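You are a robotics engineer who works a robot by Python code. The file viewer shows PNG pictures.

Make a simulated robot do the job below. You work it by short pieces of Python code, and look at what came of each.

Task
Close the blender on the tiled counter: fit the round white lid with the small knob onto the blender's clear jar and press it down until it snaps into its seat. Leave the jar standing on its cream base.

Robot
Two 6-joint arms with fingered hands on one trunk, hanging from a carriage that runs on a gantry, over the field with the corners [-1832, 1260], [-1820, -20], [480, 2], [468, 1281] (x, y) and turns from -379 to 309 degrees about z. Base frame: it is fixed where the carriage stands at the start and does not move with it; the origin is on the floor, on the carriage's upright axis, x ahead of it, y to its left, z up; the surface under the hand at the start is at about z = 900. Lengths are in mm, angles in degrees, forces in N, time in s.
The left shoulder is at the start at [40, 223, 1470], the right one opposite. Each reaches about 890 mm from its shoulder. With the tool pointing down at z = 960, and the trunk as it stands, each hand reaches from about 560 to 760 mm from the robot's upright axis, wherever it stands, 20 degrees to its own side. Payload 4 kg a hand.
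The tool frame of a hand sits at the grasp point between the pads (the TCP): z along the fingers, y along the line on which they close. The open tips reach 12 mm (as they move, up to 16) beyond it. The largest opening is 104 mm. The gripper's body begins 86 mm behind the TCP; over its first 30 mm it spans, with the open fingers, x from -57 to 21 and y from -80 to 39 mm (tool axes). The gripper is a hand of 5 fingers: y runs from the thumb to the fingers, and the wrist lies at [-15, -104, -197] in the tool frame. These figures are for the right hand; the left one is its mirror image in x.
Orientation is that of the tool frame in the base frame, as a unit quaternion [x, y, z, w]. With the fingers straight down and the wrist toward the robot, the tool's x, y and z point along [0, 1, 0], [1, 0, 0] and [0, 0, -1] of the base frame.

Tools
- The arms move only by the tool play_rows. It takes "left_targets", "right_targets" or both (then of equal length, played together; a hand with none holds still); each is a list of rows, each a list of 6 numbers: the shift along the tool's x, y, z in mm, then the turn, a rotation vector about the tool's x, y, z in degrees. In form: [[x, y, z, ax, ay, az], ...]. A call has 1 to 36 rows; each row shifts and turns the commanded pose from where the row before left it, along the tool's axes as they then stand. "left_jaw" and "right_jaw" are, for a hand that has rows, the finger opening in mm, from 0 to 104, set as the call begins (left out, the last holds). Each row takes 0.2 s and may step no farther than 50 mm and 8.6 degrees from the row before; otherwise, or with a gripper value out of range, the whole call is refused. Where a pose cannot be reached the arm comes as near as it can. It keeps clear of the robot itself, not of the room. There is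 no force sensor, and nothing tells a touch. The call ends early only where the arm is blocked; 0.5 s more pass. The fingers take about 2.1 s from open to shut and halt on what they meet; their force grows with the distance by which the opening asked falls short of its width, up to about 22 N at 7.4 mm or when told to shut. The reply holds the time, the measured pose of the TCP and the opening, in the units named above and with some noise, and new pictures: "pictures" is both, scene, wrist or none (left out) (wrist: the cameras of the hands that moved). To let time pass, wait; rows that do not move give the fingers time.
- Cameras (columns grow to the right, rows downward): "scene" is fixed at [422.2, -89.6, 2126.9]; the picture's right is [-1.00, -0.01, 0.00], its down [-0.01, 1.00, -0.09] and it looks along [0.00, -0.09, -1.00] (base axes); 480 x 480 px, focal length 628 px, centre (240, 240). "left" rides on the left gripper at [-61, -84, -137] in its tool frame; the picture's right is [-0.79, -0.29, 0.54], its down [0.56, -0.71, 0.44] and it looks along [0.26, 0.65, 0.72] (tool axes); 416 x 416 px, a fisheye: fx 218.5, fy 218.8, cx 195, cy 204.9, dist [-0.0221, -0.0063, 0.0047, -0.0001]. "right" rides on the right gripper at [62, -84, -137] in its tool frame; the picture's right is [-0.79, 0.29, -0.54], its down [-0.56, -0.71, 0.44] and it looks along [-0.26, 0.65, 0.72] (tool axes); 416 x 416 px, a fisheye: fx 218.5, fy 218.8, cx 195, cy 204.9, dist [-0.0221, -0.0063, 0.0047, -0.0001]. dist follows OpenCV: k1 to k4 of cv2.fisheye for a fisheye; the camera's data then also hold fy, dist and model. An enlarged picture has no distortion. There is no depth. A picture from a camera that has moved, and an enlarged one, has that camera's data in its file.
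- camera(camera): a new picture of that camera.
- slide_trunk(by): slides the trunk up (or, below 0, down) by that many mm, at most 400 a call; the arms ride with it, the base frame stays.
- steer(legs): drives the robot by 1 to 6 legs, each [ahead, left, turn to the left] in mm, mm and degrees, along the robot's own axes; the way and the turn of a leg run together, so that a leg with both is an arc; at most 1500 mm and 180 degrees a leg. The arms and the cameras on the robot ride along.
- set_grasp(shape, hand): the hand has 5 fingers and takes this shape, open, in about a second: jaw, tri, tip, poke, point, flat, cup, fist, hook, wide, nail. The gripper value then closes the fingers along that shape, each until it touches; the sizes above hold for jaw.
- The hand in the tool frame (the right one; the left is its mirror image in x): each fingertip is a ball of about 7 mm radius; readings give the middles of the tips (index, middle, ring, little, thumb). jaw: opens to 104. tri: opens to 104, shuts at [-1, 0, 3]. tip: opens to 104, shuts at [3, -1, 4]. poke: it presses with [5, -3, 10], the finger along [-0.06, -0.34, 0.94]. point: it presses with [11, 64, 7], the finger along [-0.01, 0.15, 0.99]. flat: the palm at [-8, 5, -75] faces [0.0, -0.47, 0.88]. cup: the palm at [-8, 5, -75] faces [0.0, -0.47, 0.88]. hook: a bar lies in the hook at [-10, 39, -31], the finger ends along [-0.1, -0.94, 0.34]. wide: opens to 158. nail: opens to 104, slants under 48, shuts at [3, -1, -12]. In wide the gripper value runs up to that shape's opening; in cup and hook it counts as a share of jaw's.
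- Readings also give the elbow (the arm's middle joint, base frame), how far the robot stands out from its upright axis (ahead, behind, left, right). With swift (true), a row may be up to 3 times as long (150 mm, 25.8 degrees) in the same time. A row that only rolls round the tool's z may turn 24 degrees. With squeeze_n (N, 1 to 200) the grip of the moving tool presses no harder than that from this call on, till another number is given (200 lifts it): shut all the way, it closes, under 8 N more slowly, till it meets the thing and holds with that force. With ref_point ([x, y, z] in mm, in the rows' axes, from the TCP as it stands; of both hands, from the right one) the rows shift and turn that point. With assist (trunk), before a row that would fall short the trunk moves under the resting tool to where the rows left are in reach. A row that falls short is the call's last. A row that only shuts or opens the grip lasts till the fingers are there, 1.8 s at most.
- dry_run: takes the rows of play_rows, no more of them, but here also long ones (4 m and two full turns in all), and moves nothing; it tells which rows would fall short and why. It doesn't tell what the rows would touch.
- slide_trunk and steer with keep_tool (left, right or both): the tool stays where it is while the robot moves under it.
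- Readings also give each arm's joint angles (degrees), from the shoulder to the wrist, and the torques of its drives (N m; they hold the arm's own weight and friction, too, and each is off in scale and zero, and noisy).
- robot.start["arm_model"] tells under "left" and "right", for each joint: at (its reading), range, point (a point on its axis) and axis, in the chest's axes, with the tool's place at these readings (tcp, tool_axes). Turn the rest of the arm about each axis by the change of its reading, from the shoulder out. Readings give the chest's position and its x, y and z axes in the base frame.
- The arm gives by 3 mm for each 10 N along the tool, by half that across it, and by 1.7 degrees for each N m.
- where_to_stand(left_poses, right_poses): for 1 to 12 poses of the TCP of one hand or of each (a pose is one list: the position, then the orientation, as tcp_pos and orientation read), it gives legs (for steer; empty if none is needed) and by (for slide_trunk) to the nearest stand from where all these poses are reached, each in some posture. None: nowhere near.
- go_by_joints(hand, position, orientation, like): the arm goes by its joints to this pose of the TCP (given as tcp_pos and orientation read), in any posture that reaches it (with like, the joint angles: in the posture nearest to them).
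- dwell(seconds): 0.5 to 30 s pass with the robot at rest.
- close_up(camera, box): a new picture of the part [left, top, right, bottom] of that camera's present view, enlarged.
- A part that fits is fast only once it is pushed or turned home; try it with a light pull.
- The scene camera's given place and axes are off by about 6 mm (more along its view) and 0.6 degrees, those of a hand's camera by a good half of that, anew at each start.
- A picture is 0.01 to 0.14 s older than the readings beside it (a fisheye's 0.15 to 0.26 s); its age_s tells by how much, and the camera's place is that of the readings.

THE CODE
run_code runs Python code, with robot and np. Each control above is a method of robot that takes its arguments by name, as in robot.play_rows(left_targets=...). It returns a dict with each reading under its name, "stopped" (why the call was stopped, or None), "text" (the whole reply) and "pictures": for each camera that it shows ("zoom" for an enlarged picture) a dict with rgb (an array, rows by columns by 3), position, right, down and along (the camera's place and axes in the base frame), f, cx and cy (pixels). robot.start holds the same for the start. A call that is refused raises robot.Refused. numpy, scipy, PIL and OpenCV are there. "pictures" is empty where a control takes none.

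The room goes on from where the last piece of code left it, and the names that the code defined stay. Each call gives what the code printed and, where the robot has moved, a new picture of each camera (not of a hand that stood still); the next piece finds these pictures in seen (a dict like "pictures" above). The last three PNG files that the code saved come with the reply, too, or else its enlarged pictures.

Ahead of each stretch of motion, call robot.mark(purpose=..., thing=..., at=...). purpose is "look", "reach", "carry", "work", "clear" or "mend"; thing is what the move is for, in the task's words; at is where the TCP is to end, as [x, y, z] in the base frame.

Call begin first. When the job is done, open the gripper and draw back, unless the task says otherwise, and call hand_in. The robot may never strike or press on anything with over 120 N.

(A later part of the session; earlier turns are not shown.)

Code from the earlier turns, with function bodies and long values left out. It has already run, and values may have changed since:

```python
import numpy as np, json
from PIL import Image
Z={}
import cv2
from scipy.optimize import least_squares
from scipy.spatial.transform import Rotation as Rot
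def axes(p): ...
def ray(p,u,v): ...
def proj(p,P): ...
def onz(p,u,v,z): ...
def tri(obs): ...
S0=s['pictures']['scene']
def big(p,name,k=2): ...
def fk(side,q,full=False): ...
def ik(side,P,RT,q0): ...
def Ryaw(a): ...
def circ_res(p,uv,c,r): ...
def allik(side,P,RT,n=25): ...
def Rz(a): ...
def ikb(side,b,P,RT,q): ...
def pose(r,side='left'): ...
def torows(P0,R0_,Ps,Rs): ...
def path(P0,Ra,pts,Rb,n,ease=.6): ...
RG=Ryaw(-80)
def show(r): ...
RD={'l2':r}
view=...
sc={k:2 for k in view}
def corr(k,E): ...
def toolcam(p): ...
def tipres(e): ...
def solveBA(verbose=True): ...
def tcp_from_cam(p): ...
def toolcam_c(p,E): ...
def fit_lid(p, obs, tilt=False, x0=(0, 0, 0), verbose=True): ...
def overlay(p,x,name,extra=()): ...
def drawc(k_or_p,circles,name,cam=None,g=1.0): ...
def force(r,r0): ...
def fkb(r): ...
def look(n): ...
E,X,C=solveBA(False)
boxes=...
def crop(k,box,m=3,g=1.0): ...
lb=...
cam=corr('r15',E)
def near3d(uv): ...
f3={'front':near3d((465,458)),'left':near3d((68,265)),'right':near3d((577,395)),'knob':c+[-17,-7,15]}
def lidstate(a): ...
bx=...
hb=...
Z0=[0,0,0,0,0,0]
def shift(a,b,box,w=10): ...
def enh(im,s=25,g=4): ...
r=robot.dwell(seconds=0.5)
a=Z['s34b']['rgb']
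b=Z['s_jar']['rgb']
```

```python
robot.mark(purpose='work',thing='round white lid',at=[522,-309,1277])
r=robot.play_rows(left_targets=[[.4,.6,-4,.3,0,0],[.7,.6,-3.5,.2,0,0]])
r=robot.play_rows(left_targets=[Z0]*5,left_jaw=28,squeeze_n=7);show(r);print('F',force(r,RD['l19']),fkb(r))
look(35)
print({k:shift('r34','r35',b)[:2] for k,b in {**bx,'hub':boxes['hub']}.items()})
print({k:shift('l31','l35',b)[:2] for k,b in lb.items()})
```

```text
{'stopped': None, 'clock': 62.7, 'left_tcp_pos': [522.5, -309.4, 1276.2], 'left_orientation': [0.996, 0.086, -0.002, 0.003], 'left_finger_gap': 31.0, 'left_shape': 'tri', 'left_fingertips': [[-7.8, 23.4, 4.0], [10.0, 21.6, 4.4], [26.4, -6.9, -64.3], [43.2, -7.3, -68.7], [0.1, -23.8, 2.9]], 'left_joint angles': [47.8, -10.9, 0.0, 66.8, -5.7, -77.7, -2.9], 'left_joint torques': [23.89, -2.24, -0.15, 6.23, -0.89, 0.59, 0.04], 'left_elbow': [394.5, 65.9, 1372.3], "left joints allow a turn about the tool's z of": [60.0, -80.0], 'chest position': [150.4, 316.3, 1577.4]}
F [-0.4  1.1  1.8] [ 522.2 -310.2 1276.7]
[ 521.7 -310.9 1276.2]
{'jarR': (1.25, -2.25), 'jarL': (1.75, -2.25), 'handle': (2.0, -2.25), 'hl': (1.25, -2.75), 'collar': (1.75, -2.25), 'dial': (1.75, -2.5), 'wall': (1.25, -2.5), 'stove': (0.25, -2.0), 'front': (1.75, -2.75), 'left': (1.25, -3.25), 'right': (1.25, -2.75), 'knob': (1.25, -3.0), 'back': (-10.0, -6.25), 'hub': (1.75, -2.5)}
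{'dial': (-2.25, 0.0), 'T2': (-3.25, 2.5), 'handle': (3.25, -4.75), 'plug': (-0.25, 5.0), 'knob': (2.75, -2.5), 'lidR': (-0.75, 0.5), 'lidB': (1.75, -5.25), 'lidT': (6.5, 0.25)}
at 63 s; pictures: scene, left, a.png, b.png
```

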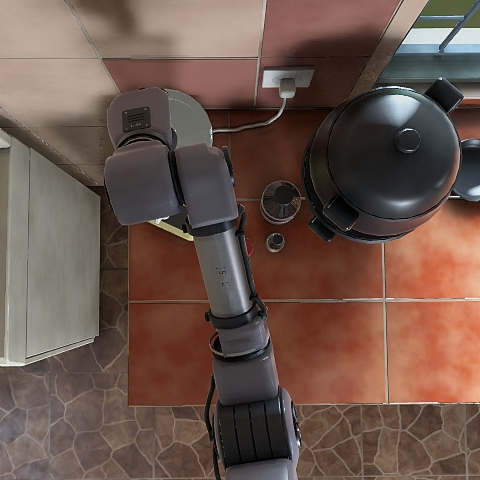

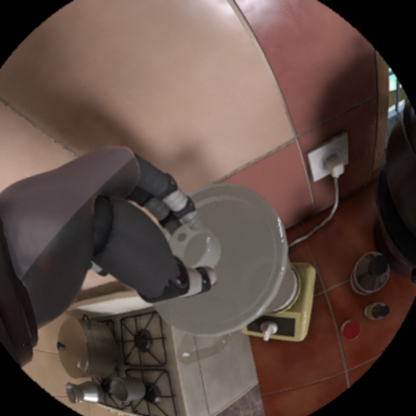

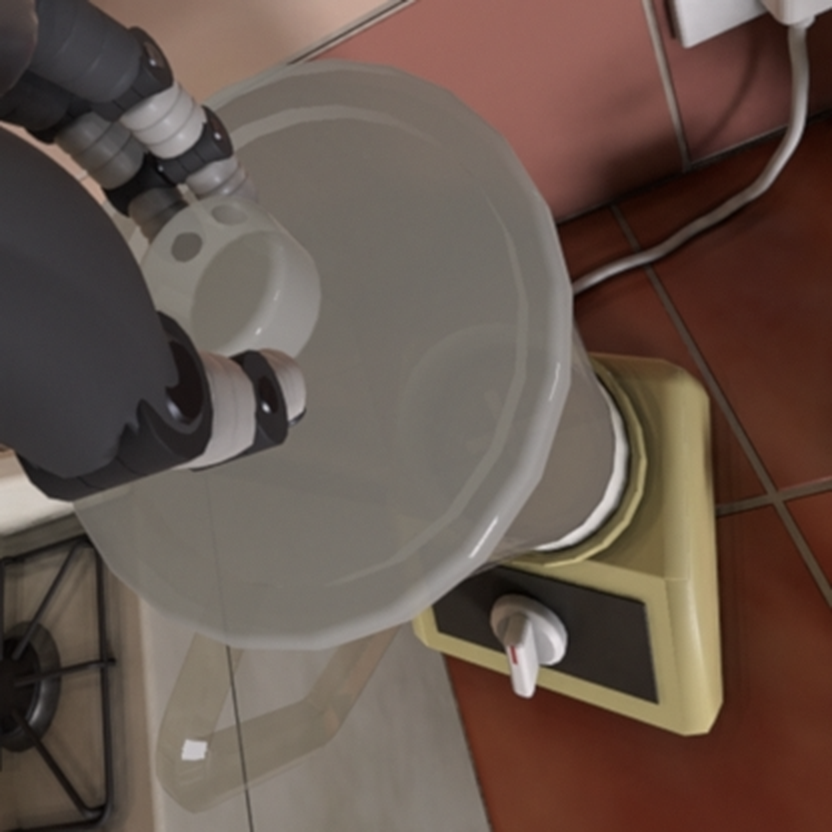

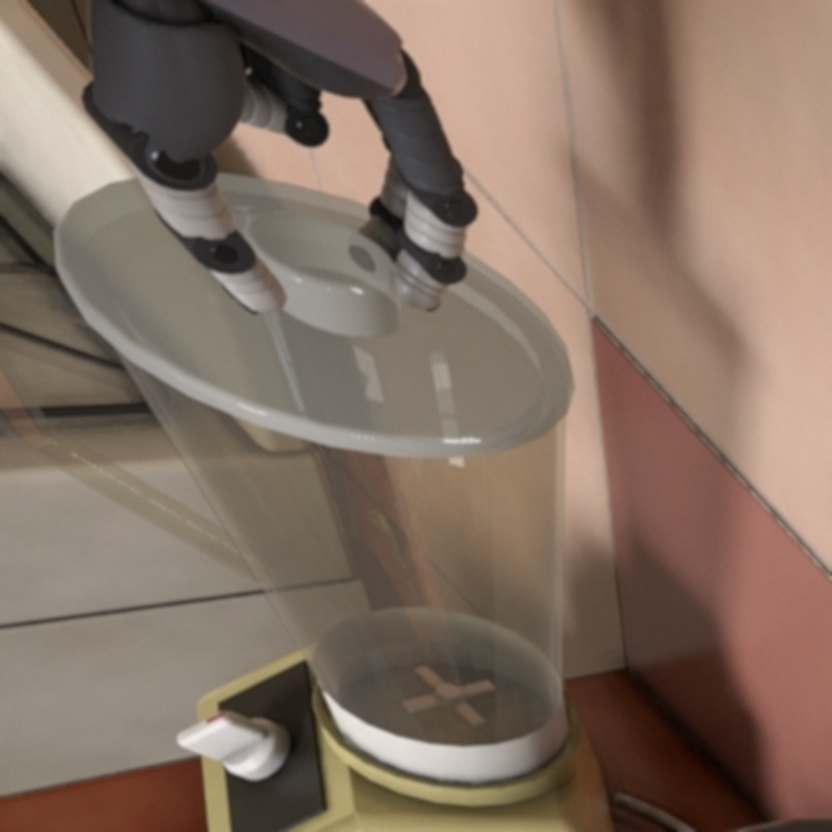

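```python
robot.mark(purpose='work',thing='round white lid',at=[522,-310,1279])
r=robot.play_rows(left_targets=[[0,.2,-2,0,0,0],[0,.2,-2,0,0,0],Z0,Z0]);show(r);print('F',force(r,RD['l19']),fkb(r))
look(36)
print({k:shift('r35','r36',b)[:2] for k,b in {**bx,**hb,'hub':boxes['hub']}.items()})
print({k:shift('l35','l36',b)[:2] for k,b in lb.items()})
```

```text
{'stopped': None, 'clock': 63.6, 'left_tcp_pos': [521.5, -310.7, 1281.5], 'left_orientation': [0.996, 0.086, -0.002, 0.003], 'left_finger_gap': 30.3, 'left_shape': 'tri', 'left_fingertips': [[-7.8, 23.4, 4.0], [10.0, 21.6, 4.4], [27.1, -5.4, -66.3], [43.1, -8.4, -70.1], [0.1, -23.8, 2.9]], 'left_joint angles': [48.3, -10.9, 0.0, 66.8, -5.7, -78.1, -2.8], 'left_joint torques': [23.01, -2.28, -0.26, 5.82, -0.82, 0.61, 0.02], 'left_elbow': [394.6, 66.7, 1375.7], "left joints allow a turn about the tool's z of": [60.0, -80.0], 'chest position': [150.4, 316.4, 1577.4]}
F [-0.2  0.3  0.4] [ 522.6 -311.2 1281.8]
[ 520.6 -310.8 1281.9]
{'jarR': (-0.5, 0.75), 'jarL': (-0.75, 0.75), 'handle': (-1.0, 0.75), 'hl': (-0.75, 0.5), 'collar': (-0.5, 0.75), 'dial': (-0.75, 0.75), 'wall': (0.5, 1.5), 'stove': (2.75, 0.25), 'front': (-2.25, -11.5), 'left': (-1.5, -11.5), 'right': (0.5, -11.0), 'knob': (-0.5, -12.0), 'back': (-0.75, -12.25), 'palm': (-2.75, -16.75), 'thumbk': (-2.0, -14.75), 'fingk': (0.75, -13.0), 'thumbd': (-0.5, -13.25), 'fingd': (0.5, -12.0), 'hub': (-0.75, 0.75)}
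{'dial': (5.0, 4.0), 'T2': (3.25, 5.0), 'handle': (13.75, 4.75), 'plug': (3.75, 8.5), 'knob': (0.25, 0.25), 'lidR': (1.25, -2.0), 'lidB': (5.75, -0.5), 'lidT': (26.25, -2.0)}
at 64 s; pictures: scene, left, a.png, b.png
```

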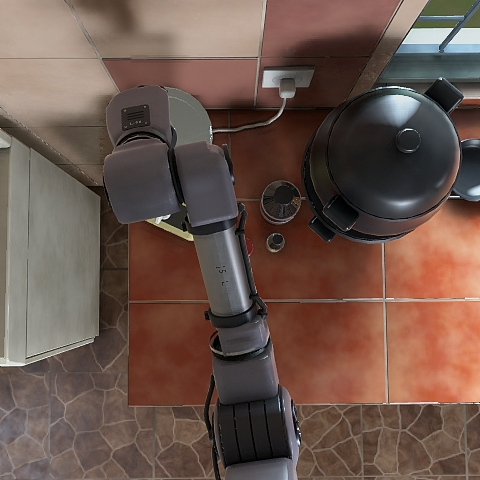

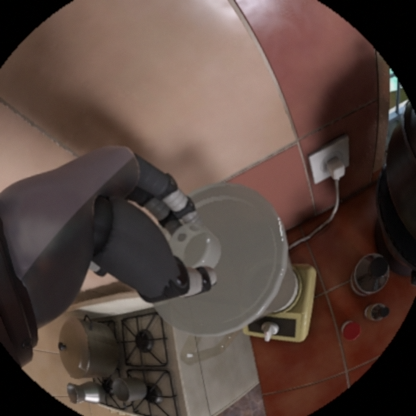

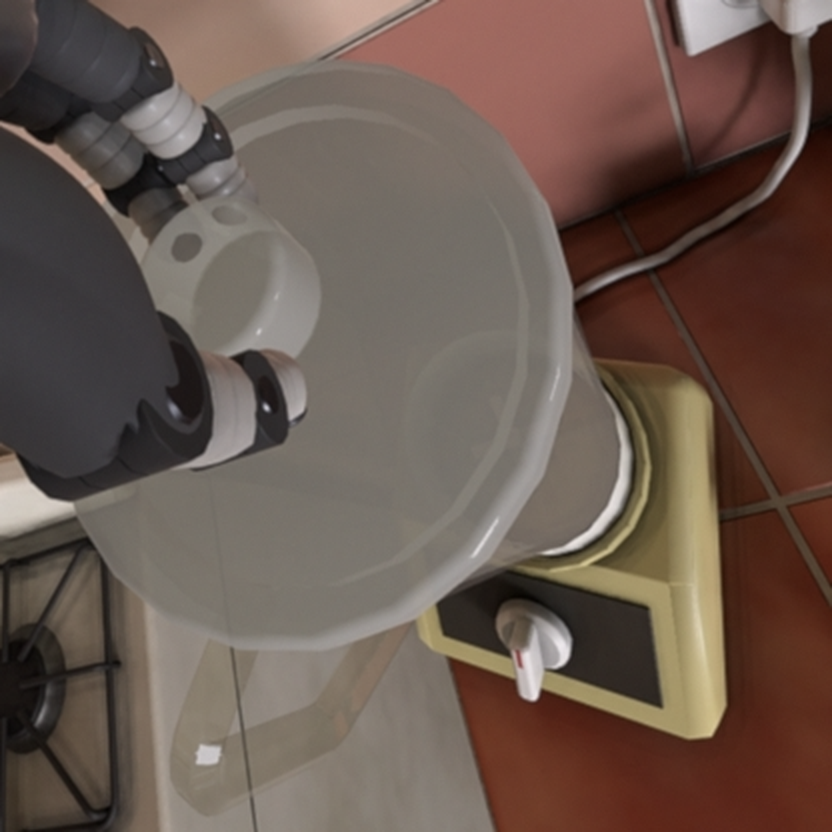

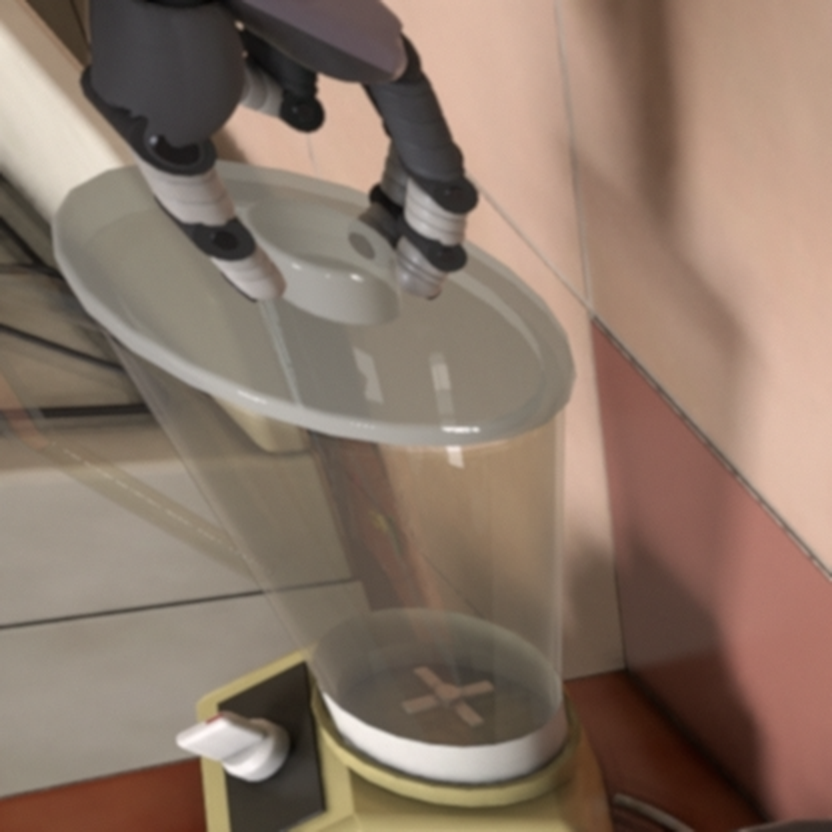

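```python
robot.mark(purpose='mend',thing='round white lid',at=[521.6,-310.8,1274])
dn=[[0,0,4,0,0,0],[0,-.2,4.3,0,0,0],[0,-1.4,6,0,0,0],[-.1,-2.0,7,0,0,0],[-.2,-2.0,6.5,0,0,0],[-.2,-1.6,5,0,0,0],[-.1,-1.0,3,0,0,0]]
print(np.sum(dn,0))
r=robot.play_rows(left_targets=dn+[Z0,Z0]);print(r['stopped'],'F',force(r,RD['l19']),fkb(r))
look(37)
allb={**bx,'hub':boxes['hub']};allb.pop('stove');allb.pop('back')
print({k:shift('r35','r37',b)[:2] for k,b in allb.items()})
if r['stopped'] is None:
    up=[[.2,1.6,-5,0,0,0],[.2,2.3,-7.5,0,0,0],[.2,2.2,-7.5,0,0,0],[0,1.5,-6,0,0,0],[0,.6,-3.5,0,0,0]]
    print(np.sum(up,0))
    r=robot.play_rows(left_targets=up+[Z0,Z0]);print(r['stopped'],'F',force(r,RD['l19']),fkb(r))
    look(38);print({k:shift('r35','r38',b)[:2] for k,b in allb.items()})
```

```text
[-0.6 -8.2 35.8  0.   0.   0. ]
None F [  4.   -9.  -42.5] [ 521.2 -309.5 1273.4]
[ 522.4 -310.3 1274.2]
{'jarR': (-4.5, 5.5), 'jarL': (-6.5, 6.25), 'handle': (-8.0, 6.5), 'hl': (-5.5, 5.75), 'collar': (-5.0, 6.75), 'dial': (-5.25, 7.0), 'wall': (-3.75, 6.25), 'front': (-3.5, 10.25), 'left': (-4.0, 12.25), 'right': (-3.75, 9.75), 'knob': (-4.0, 11.0), 'hub': (-4.75, 7.0)}
[  0.6   8.2 -29.5   0.    0.    0. ]
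None F [ 0.3 -0.8 -1.9] [ 522.3 -309.4 1275.3]
[ 521.5 -308.8 1274.6]
{'jarR': (-0.5, 0.5), 'jarL': (-0.5, 0.75), 'handle': (-0.75, 1.0), 'hl': (-0.75, 0.75), 'collar': (-0.25, 0.75), 'dial': (0.0, 0.75), 'wall': (-0.25, 0.75), 'front': (-0.5, 1.5), 'left': (0.0, 2.0), 'right': (-0.5, 1.25), 'knob': (-0.25, 1.75), 'hub': (-0.5, 0.75)}
at 67 s; pictures: scene, left, a.png, b.png
```

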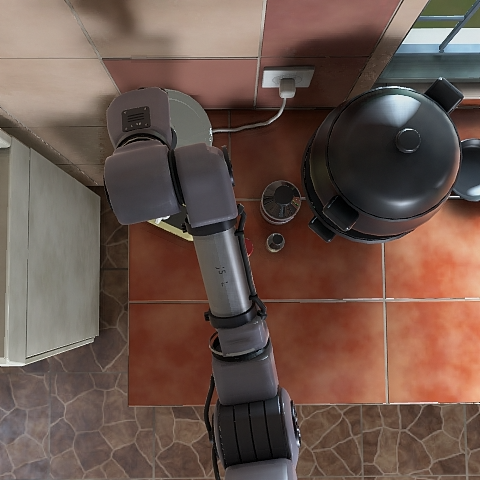

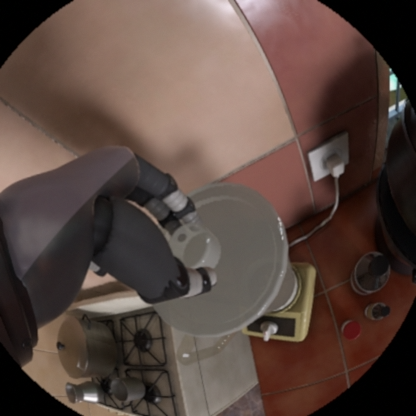

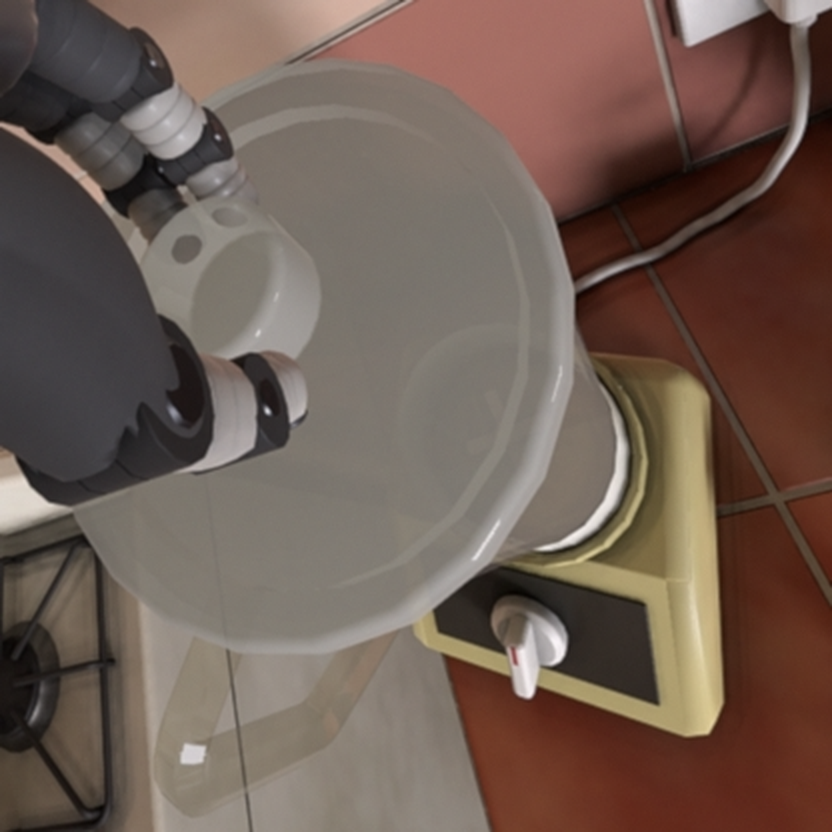

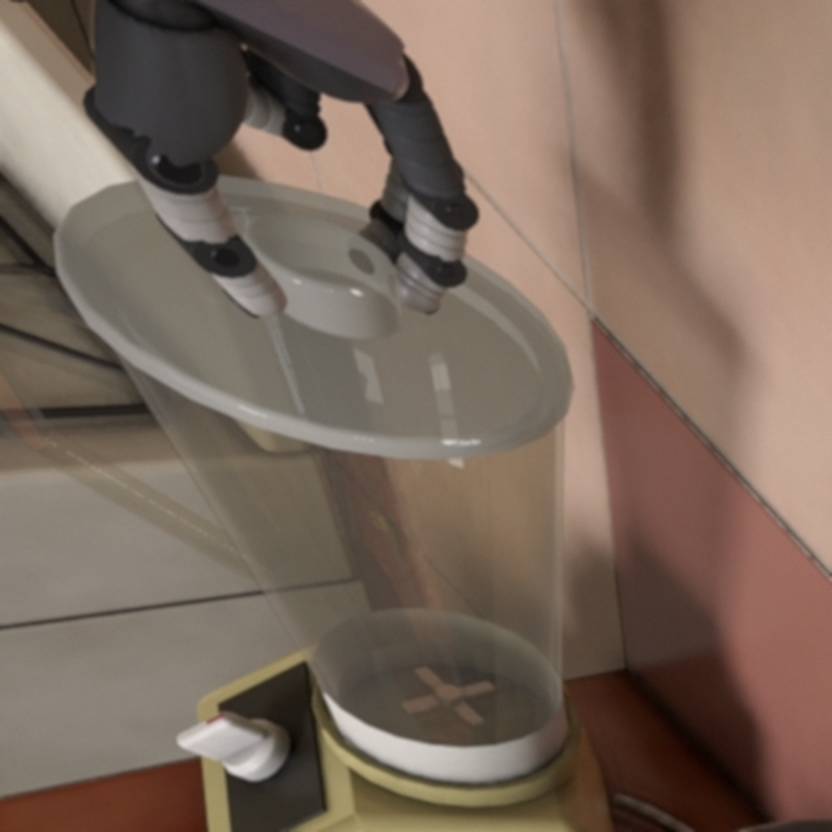

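```python
for k,P in f3.items():
    print(k,[np.round((proj(cam,P+d)[0]-proj(cam,P)[0])*2,2).tolist() for d in np.eye(3)])
def edgefit(k):
    # lid and jar shifts with camera shift taken from static features
    st={'wall':X['W1'],'dial':np.array([560,-228,1005.]),'hub':X['hub']}
    sh={n:np.array(shift('r15',k,{**bx,'hub':boxes['hub']}[n])[:2]) for n in list(f3)+list(st)+['jarR','jarL']}
    dcam=Z[k]['position']-Z['r15']['position']
    def cm(P,e):
        q=dict(cam);q['position']=cam['position']+e[3:];q['right'],q['down'],q['along']=Rot.from_rotvec(np.radians(e[:3])).as_matrix().T@axes(cam)
        return proj(q,P)[0]*2
    def f(x):
        e=x[3:];res=[(cm(P,e)-proj(cam,P)[0]*2-sh[n])/(.6 if n=='wall' else .3) for n,P in st.items()]
        res+=[(cm(P+x[:3],e)-proj(cam,P)[0]*2-sh[n])/.4 for n,P in f3.items()]
        return np.r_[np.concatenate(res),(e[3:]-dcam)/.6,e[:3]/.5,x[0]/3]
    o=least_squares(f,np.zeros(9));return np.round(o.x[:3],2),np.round(dcam,1)
for n in (17,20,22,25,31,32,34,35,37,38): print(n,*edgefit('r%d'%n),force(RD['l%d'%n],RD['l19']))
Z['s38']=robot.close_up(camera='scene',box=[140,70,230,160])['pictures']['zoom'];view['s38']='s';sc['s38']=2
print({k:shift('s34','s38',b) for k,b in {'edgeR':(740,520,820,740),'edgeT':(330,170,560,290)}.items()})
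for n in (20,31,32,34,35,37,38):
    sh={k:np.array(shift('l20','l%d'%n,b)[:2]) for k,b in lb.items()};print(n,{k:v.tolist() for k,v in sh.items()})
```

```text
front [[-1.74, -1.91], [-3.03, 0.23], [-0.46, -2.11]]
left [[-1.98, -2.15], [-4.07, -0.09], [-1.22, -2.7]]
right [[-1.59, -1.75], [-2.61, 0.11], [-0.25, -2.03]]
knob [[-1.77, -1.95], [-3.19, 0.02], [-0.58, -2.36]]
17 [-1.05  0.54  1.34] [-0.3 -0.7  2.2] [  4.9  -9.5 -48.5]
20 [-0.91  0.19  0.51] [-0.5 -0.6  0.8] [ 0.5  0.4 -2.5]
22 [-0.5   0.73  0.49] [ 0.2 -0.3  0.2] [ 0.6 -2.  -6.7]
25 [-0.35  0.05 -0.06] [ 0.1 -1.8 -0.7] [  4.5  -9.9 -44.9]
31 [ 1.    0.21 -0.45] [ 0.  -0.1 -0.7] [ 0.7  0.4 -2.4]
32 [0.59 0.18 0.04] [ 0.1 -2.   0.3] [  4.8 -10.9 -49.3]
34 [0.52 0.19 0.95] [-0.8 -0.5 -4.2] [  1.7  -3.  -10.4]
35 [0.16 0.44 1.3 ] [-1.  -0.2 -4.7] [-0.4  1.1  1.8]
37 [ 0.51  0.26 -0.32] [ 0.4 -1.6 -4.9] [  4.   -9.  -42.5]
38 [0.71 0.6  0.69] [-0.3  0.8 -4.6] [ 0.3 -0.8 -1.9]
{'edgeR': (-2.25, 0.75, 0.95), 'edgeT': (-2.5, 1.75, 0.98)}
20 {'dial': [0.0, 0.0], 'T2': [0.0, 0.0], 'handle': [0.0, 0.0], 'plug': [0.0, 0.0], 'knob': [0.0, 0.0], 'lidR': [0.0, 0.0], 'lidB': [0.0, 0.0], 'lidT': [0.0, 0.0]}
31 {'dial': [2.0, -1.75], 'T2': [0.25, -3.0], 'handle': [4.25, 0.75], 'plug': [-1.0, -2.5], 'knob': [0.75, 0.0], 'lidR': [1.0, -2.5], 'lidB': [2.25, -0.5], 'lidT': [-2.25, -0.25]}
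32 {'dial': [5.75, 9.75], 'T2': [9.25, 8.25], 'handle': [0.0, 8.0], 'plug': [6.75, 2.25], 'knob': [-3.5, 2.75], 'lidR': [2.0, -2.75], 'lidB': [2.75, 2.75], 'lidT': [5.75, -0.5]}
34 {'dial': [-1.75, 2.75], 'T2': [-2.25, 3.5], 'handle': [0.0, 0.25], 'plug': [-1.25, 4.0], 'knob': [-3.5, 0.25], 'lidR': [-4.75, -4.0], 'lidB': [-2.0, -2.0], 'lidT': [3.25, 0.25]}
35 {'dial': [-0.25, -1.75], 'T2': [-3.0, -0.5], 'handle': [7.5, -4.0], 'plug': [-1.25, 2.75], 'knob': [3.25, -2.25], 'lidR': [0.25, -1.75], 'lidB': [4.0, -5.75], 'lidT': [3.75, 0.25]}
37 {'dial': [0.5, 8.5], 'T2': [2.5, 8.75], 'handle': [-1.0, 5.25], 'plug': [3.5, 5.25], 'knob': [0.0, 0.25], 'lidR': [1.75, 1.25], 'lidB': [2.5, 0.0], 'lidT': [5.5, -0.25]}
38 {'dial': [0.25, -0.75], 'T2': [-1.5, 0.0], 'handle': [6.5, 0.0], 'plug': [0.5, 1.5], 'knob': [2.75, -1.0], 'lidR': [2.5, 0.25], 'lidB': [3.25, -1.0], 'lidT': [2.5, -0.25]}
at 67 s; pictures: 198_zoom.png
```

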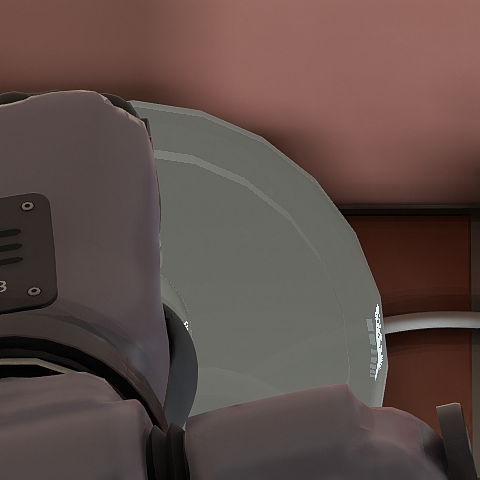

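```python
def lidz(ref,k):
    sh={n:np.array(shift(ref,k,b)[:2]) for n,b in allb.items()};st=(sh['hub']+sh['dial']+sh['wall'])/3
    return {n:round(float(-(sh[n][1]-st[1])/g),2) for n,g in(('front',2.11),('left',2.7),('right',2.03),('knob',2.36))}
robot.mark(purpose='work',thing='round white lid',at=[522,-309.5,1276])
cum=0;n=39
for dz in(1.5,1.0,1.0):
    r=robot.play_rows(left_targets=[[0,.15*dz,-dz,0,0,0],Z0,Z0]);cum+=dz
    look(n);lz=lidz('r38','r%d'%n);Fz=force(r,RD['l19'])
    print('cum',cum,'lid',lz,'F',Fz,fkb(r),r['left_tcp_pos'],r['left_joint torques']);n+=1
    if np.mean(list(lz.values()))>0.8 or Fz[2]>2.6: break
```

```text
[ 521.5 -308.8 1274.9]
cum 1.5 lid {'front': 0.39, 'left': 0.31, 'right': 0.41, 'knob': 0.46} F [ 0.1 -0.1 -0.1] [ 522.1 -309.1 1275.1] [522.3, -309.8, 1275.8] [22.6, -1.83, 0.01, 5.8, -0.83, 0.64, 0.04]
[ 521.6 -309.1 1276. ]
cum 2.5 lid {'front': 0.43, 'left': 0.34, 'right': 0.45, 'knob': 0.39} F [-0.3  0.7  2.1] [ 521.8 -309.6 1276.2] [522.1, -309.6, 1276.2] [23.97, -2.15, -0.03, 6.52, -0.89, 0.71, 0.06]
[ 521.5 -308.9 1276.4]
cum 3.5 lid {'front': 0.43, 'left': 0.43, 'right': 0.57, 'knob': 0.49} F [-0.7  1.4  4.4] [ 521.7 -309.4 1276.5] [522.0, -309.4, 1276.6] [25.5, -2.35, 0.01, 7.18, -0.95, 0.78, 0.1]
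at 69 s; pictures: scene, a.png, b.png
```

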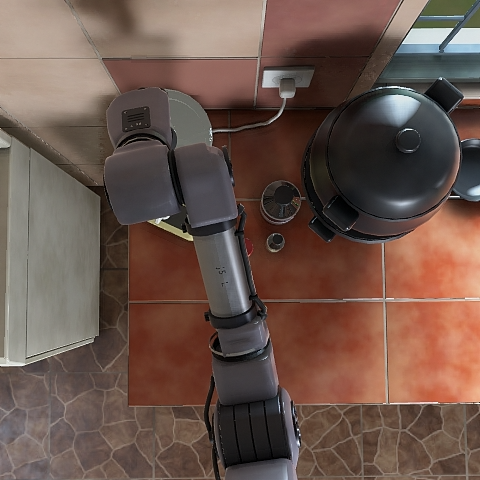

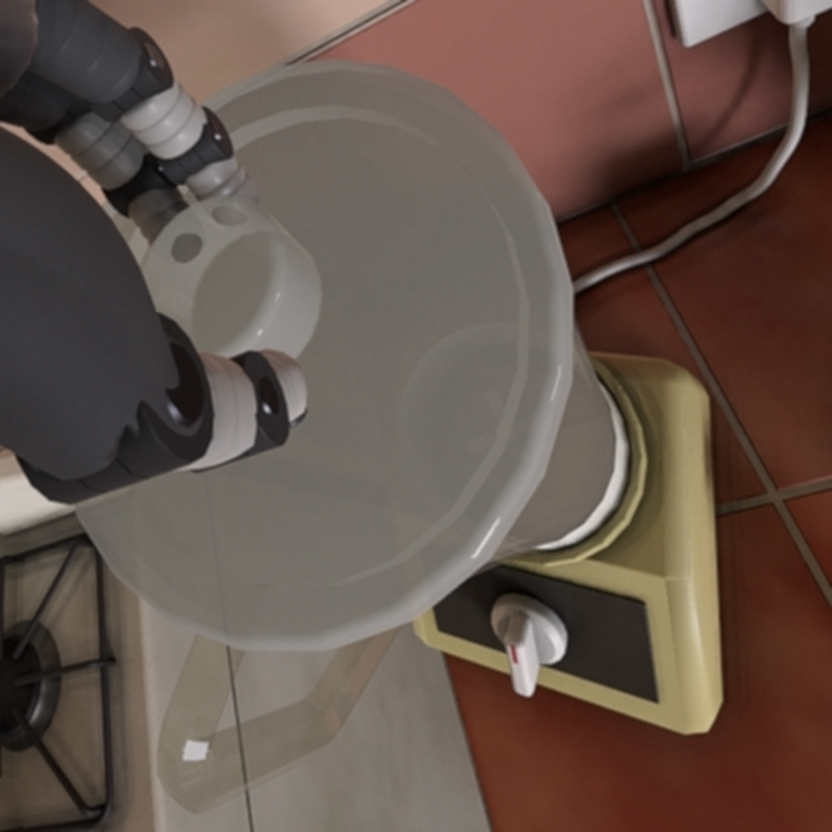

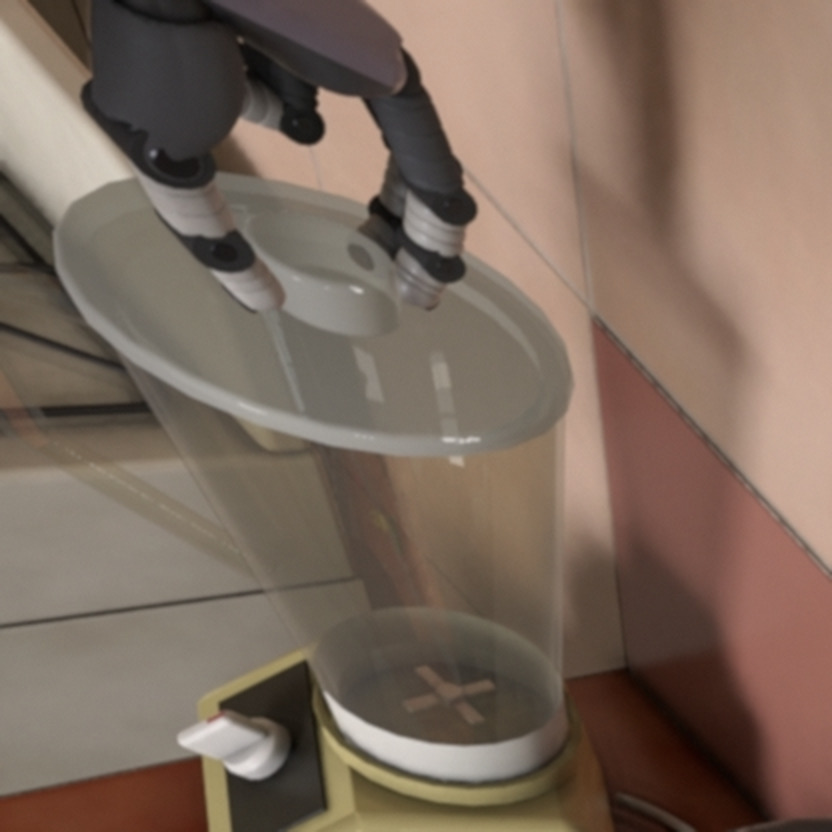

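```python
robot.mark(purpose='clear',thing='round white lid',at=[518,-165,1345])
r=robot.play_rows(left_targets=[[0,-.3,2.1,0,0,0]]);print(force(r,RD['l19']))
Pc=np.array([522,-309.5,1275.3]);Rc=pose(r)[1]
Ps,Rs=path(Pc,Rc,[[522,-309,1305],[521,-275,1335],[518,-165,1345]],RG,9,ease=.8)
rows=[Z0,Z0,Z0]+torows(Pc,Rc,Ps,Rs);print(np.round(Ps))
d=robot.dry_run(left_targets=rows)['text'];print(d)
if d.startswith('every row'):
    r=robot.play_rows(left_targets=rows,left_jaw=70);show(r)
```

```text
[-1.8  1.   2.7]
[[ 522. -311. 1285.]
 [ 522. -310. 1303.]
 [ 522. -297. 1322.]
 [ 521. -272. 1336.]
 [ 520. -243. 1345.]
 [ 519. -216. 1347.]
 [ 519. -192. 1347.]
 [ 518. -174. 1346.]
 [ 518. -165. 1345.]]
every row is in reach
left fingertips at the last pose, as now bent (base frame): [[514.0, -188.0, 1342.0], [531.0, -185.0, 1342.0], [543.0, -156.0, 1412.0], [559.0, -150.0, 1416.0], [513.0, -140.0, 1343.0]]
{'stopped': None, 'clock': 73.7, 'left_tcp_pos': [517.5, -164.1, 1345.1], 'left_orientation': [0.996, 0.088, -0.001, 0.001], 'left_finger_gap': 71.6, 'left_shape': 'tri', 'left_fingertips': [[-9.3, 41.0, 3.8], [10.1, 42.2, 3.4], [25.9, -7.4, -54.5], [42.8, -10.2, -62.4], [-0.8, -43.2, 3.0]], 'left_joint angles': [35.2, -11.2, 0.0, 108.4, -6.8, -106.7, -8.5], 'left_joint torques': [18.52, -1.38, -0.16, 3.9, -0.5, 0.54, 0.01], 'left_elbow': [375.3, 121.7, 1318.5], "left joints allow a turn about the tool's z of": [40.0, -10.0], 'chest position': [149.2, 317.5, 1576.6]}
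at 74 s; pictures: scene, left
```

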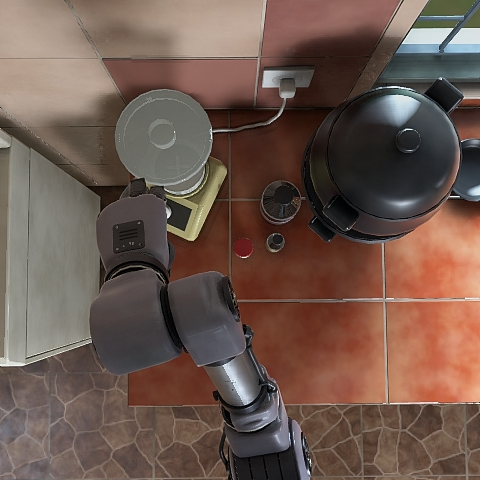

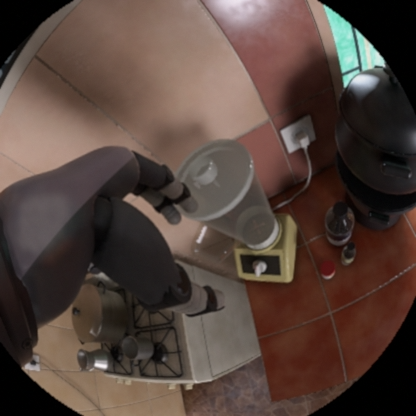

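```python
Z['r42']=robot.close_up(camera='right',box=[8,85,68,145])['pictures']['zoom']
print('vs held',lidz('r41','r42'),'vs neutral',lidz('r38','r42'),'vs loaded',lidz('r37','r42'));print(edgefit('r42'))
print({k:shift('r41','r42',b)[:2] for k,b in allb.items()})
Z['s42']=robot.close_up(camera='scene',box=[100,80,260,250])['pictures']['zoom']
Image.fromarray(np.hstack([Z['s42']['rgb'],Z['s_jar']['rgb']])).save('a.png')
Z['l42']=robot.close_up(camera='left',box=[165,125,315,295])['pictures']['zoom'];big(Z['l42'],'b.png');big(Z['r42'],'c.png')
d=np.abs(seen['scene']['rgb'].astype(int)-S0['rgb']).sum(2)
print('red jar',d[238:258,235:253].mean(),'bottles',d[180:255,260:302].mean(),'pot',d[90:235,315:455].mean())
```

```text
vs held {'front': -0.04, 'left': -0.03, 'right': -0.04, 'knob': -0.04} vs neutral {'front': 0.32, 'left': 0.52, 'right': 0.45, 'knob': 0.49} vs loaded {'front': 1.94, 'left': 2.07, 'right': 1.77, 'knob': 2.15}
(array([0.59, 0.81, 1.12]), array([-0.4,  0.7, -5.1]))
{'jarR': (0.5, 0.5), 'jarL': (0.5, 0.75), 'handle': (0.5, 1.0), 'hl': (0.5, 1.25), 'collar': (0.5, 0.75), 'dial': (0.5, 0.75), 'wall': (0.75, 1.25), 'front': (0.5, 1.0), 'left': (0.5, 1.0), 'right': (0.5, 1.0), 'knob': (0.5, 1.0), 'hub': (0.5, 0.75)}
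red jar 4.594444444444444 bottles 4.327301587301587 pot 7.6562068965517245
at 74 s; pictures: a.png, b.png, c.png
```

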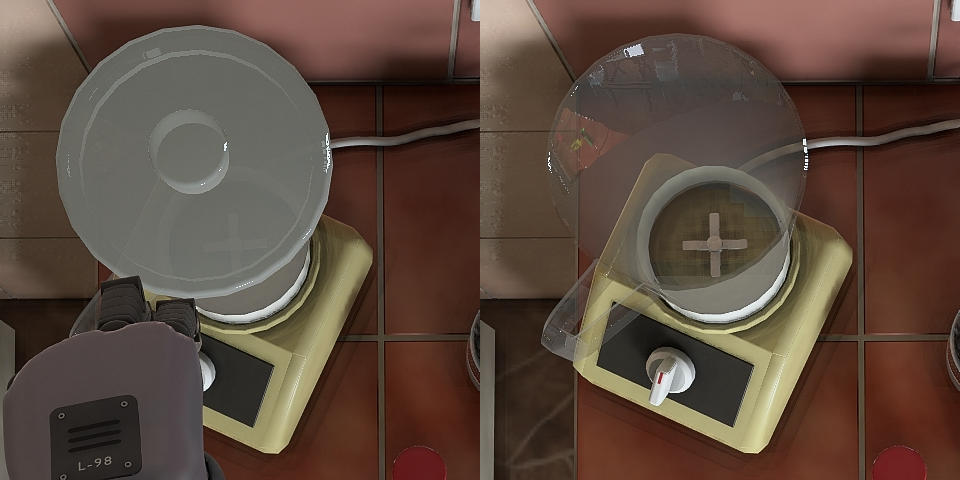

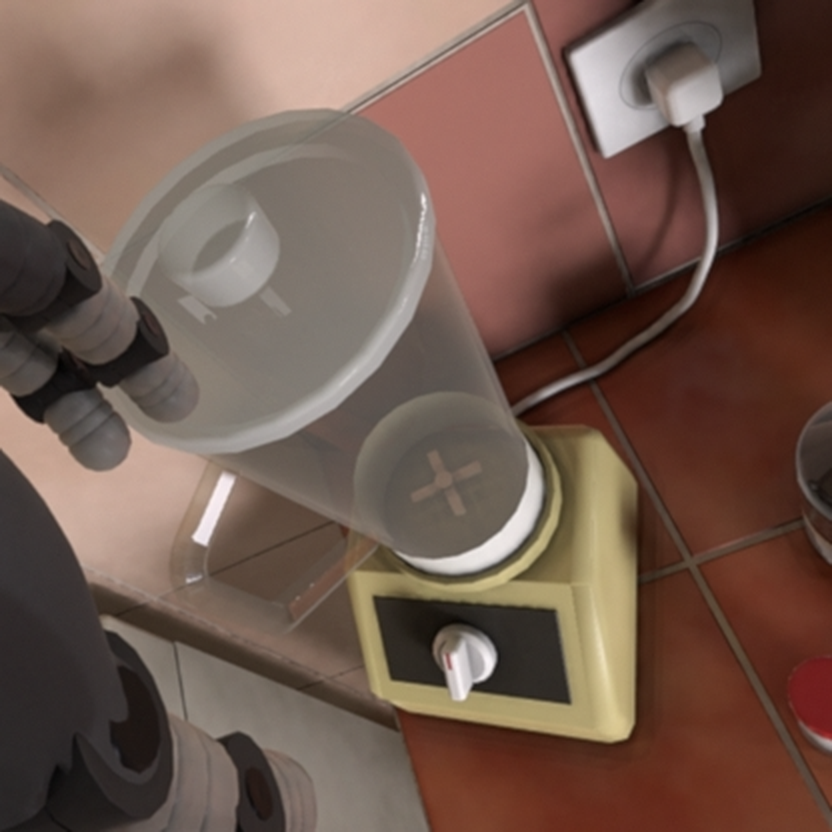

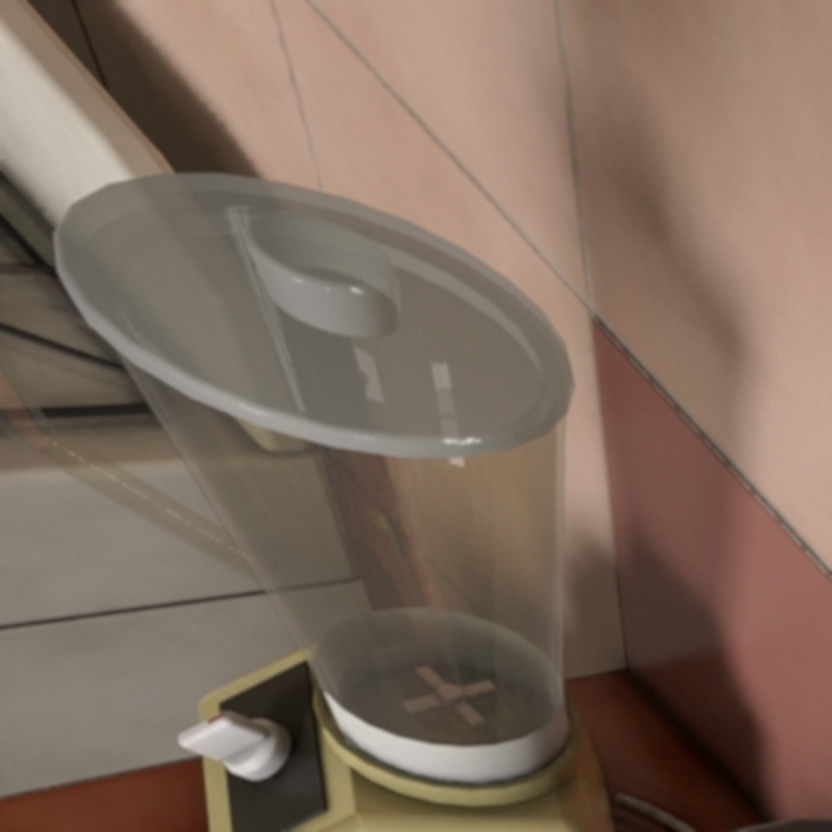

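Request:
hand_in()

```text
Handed in.
```

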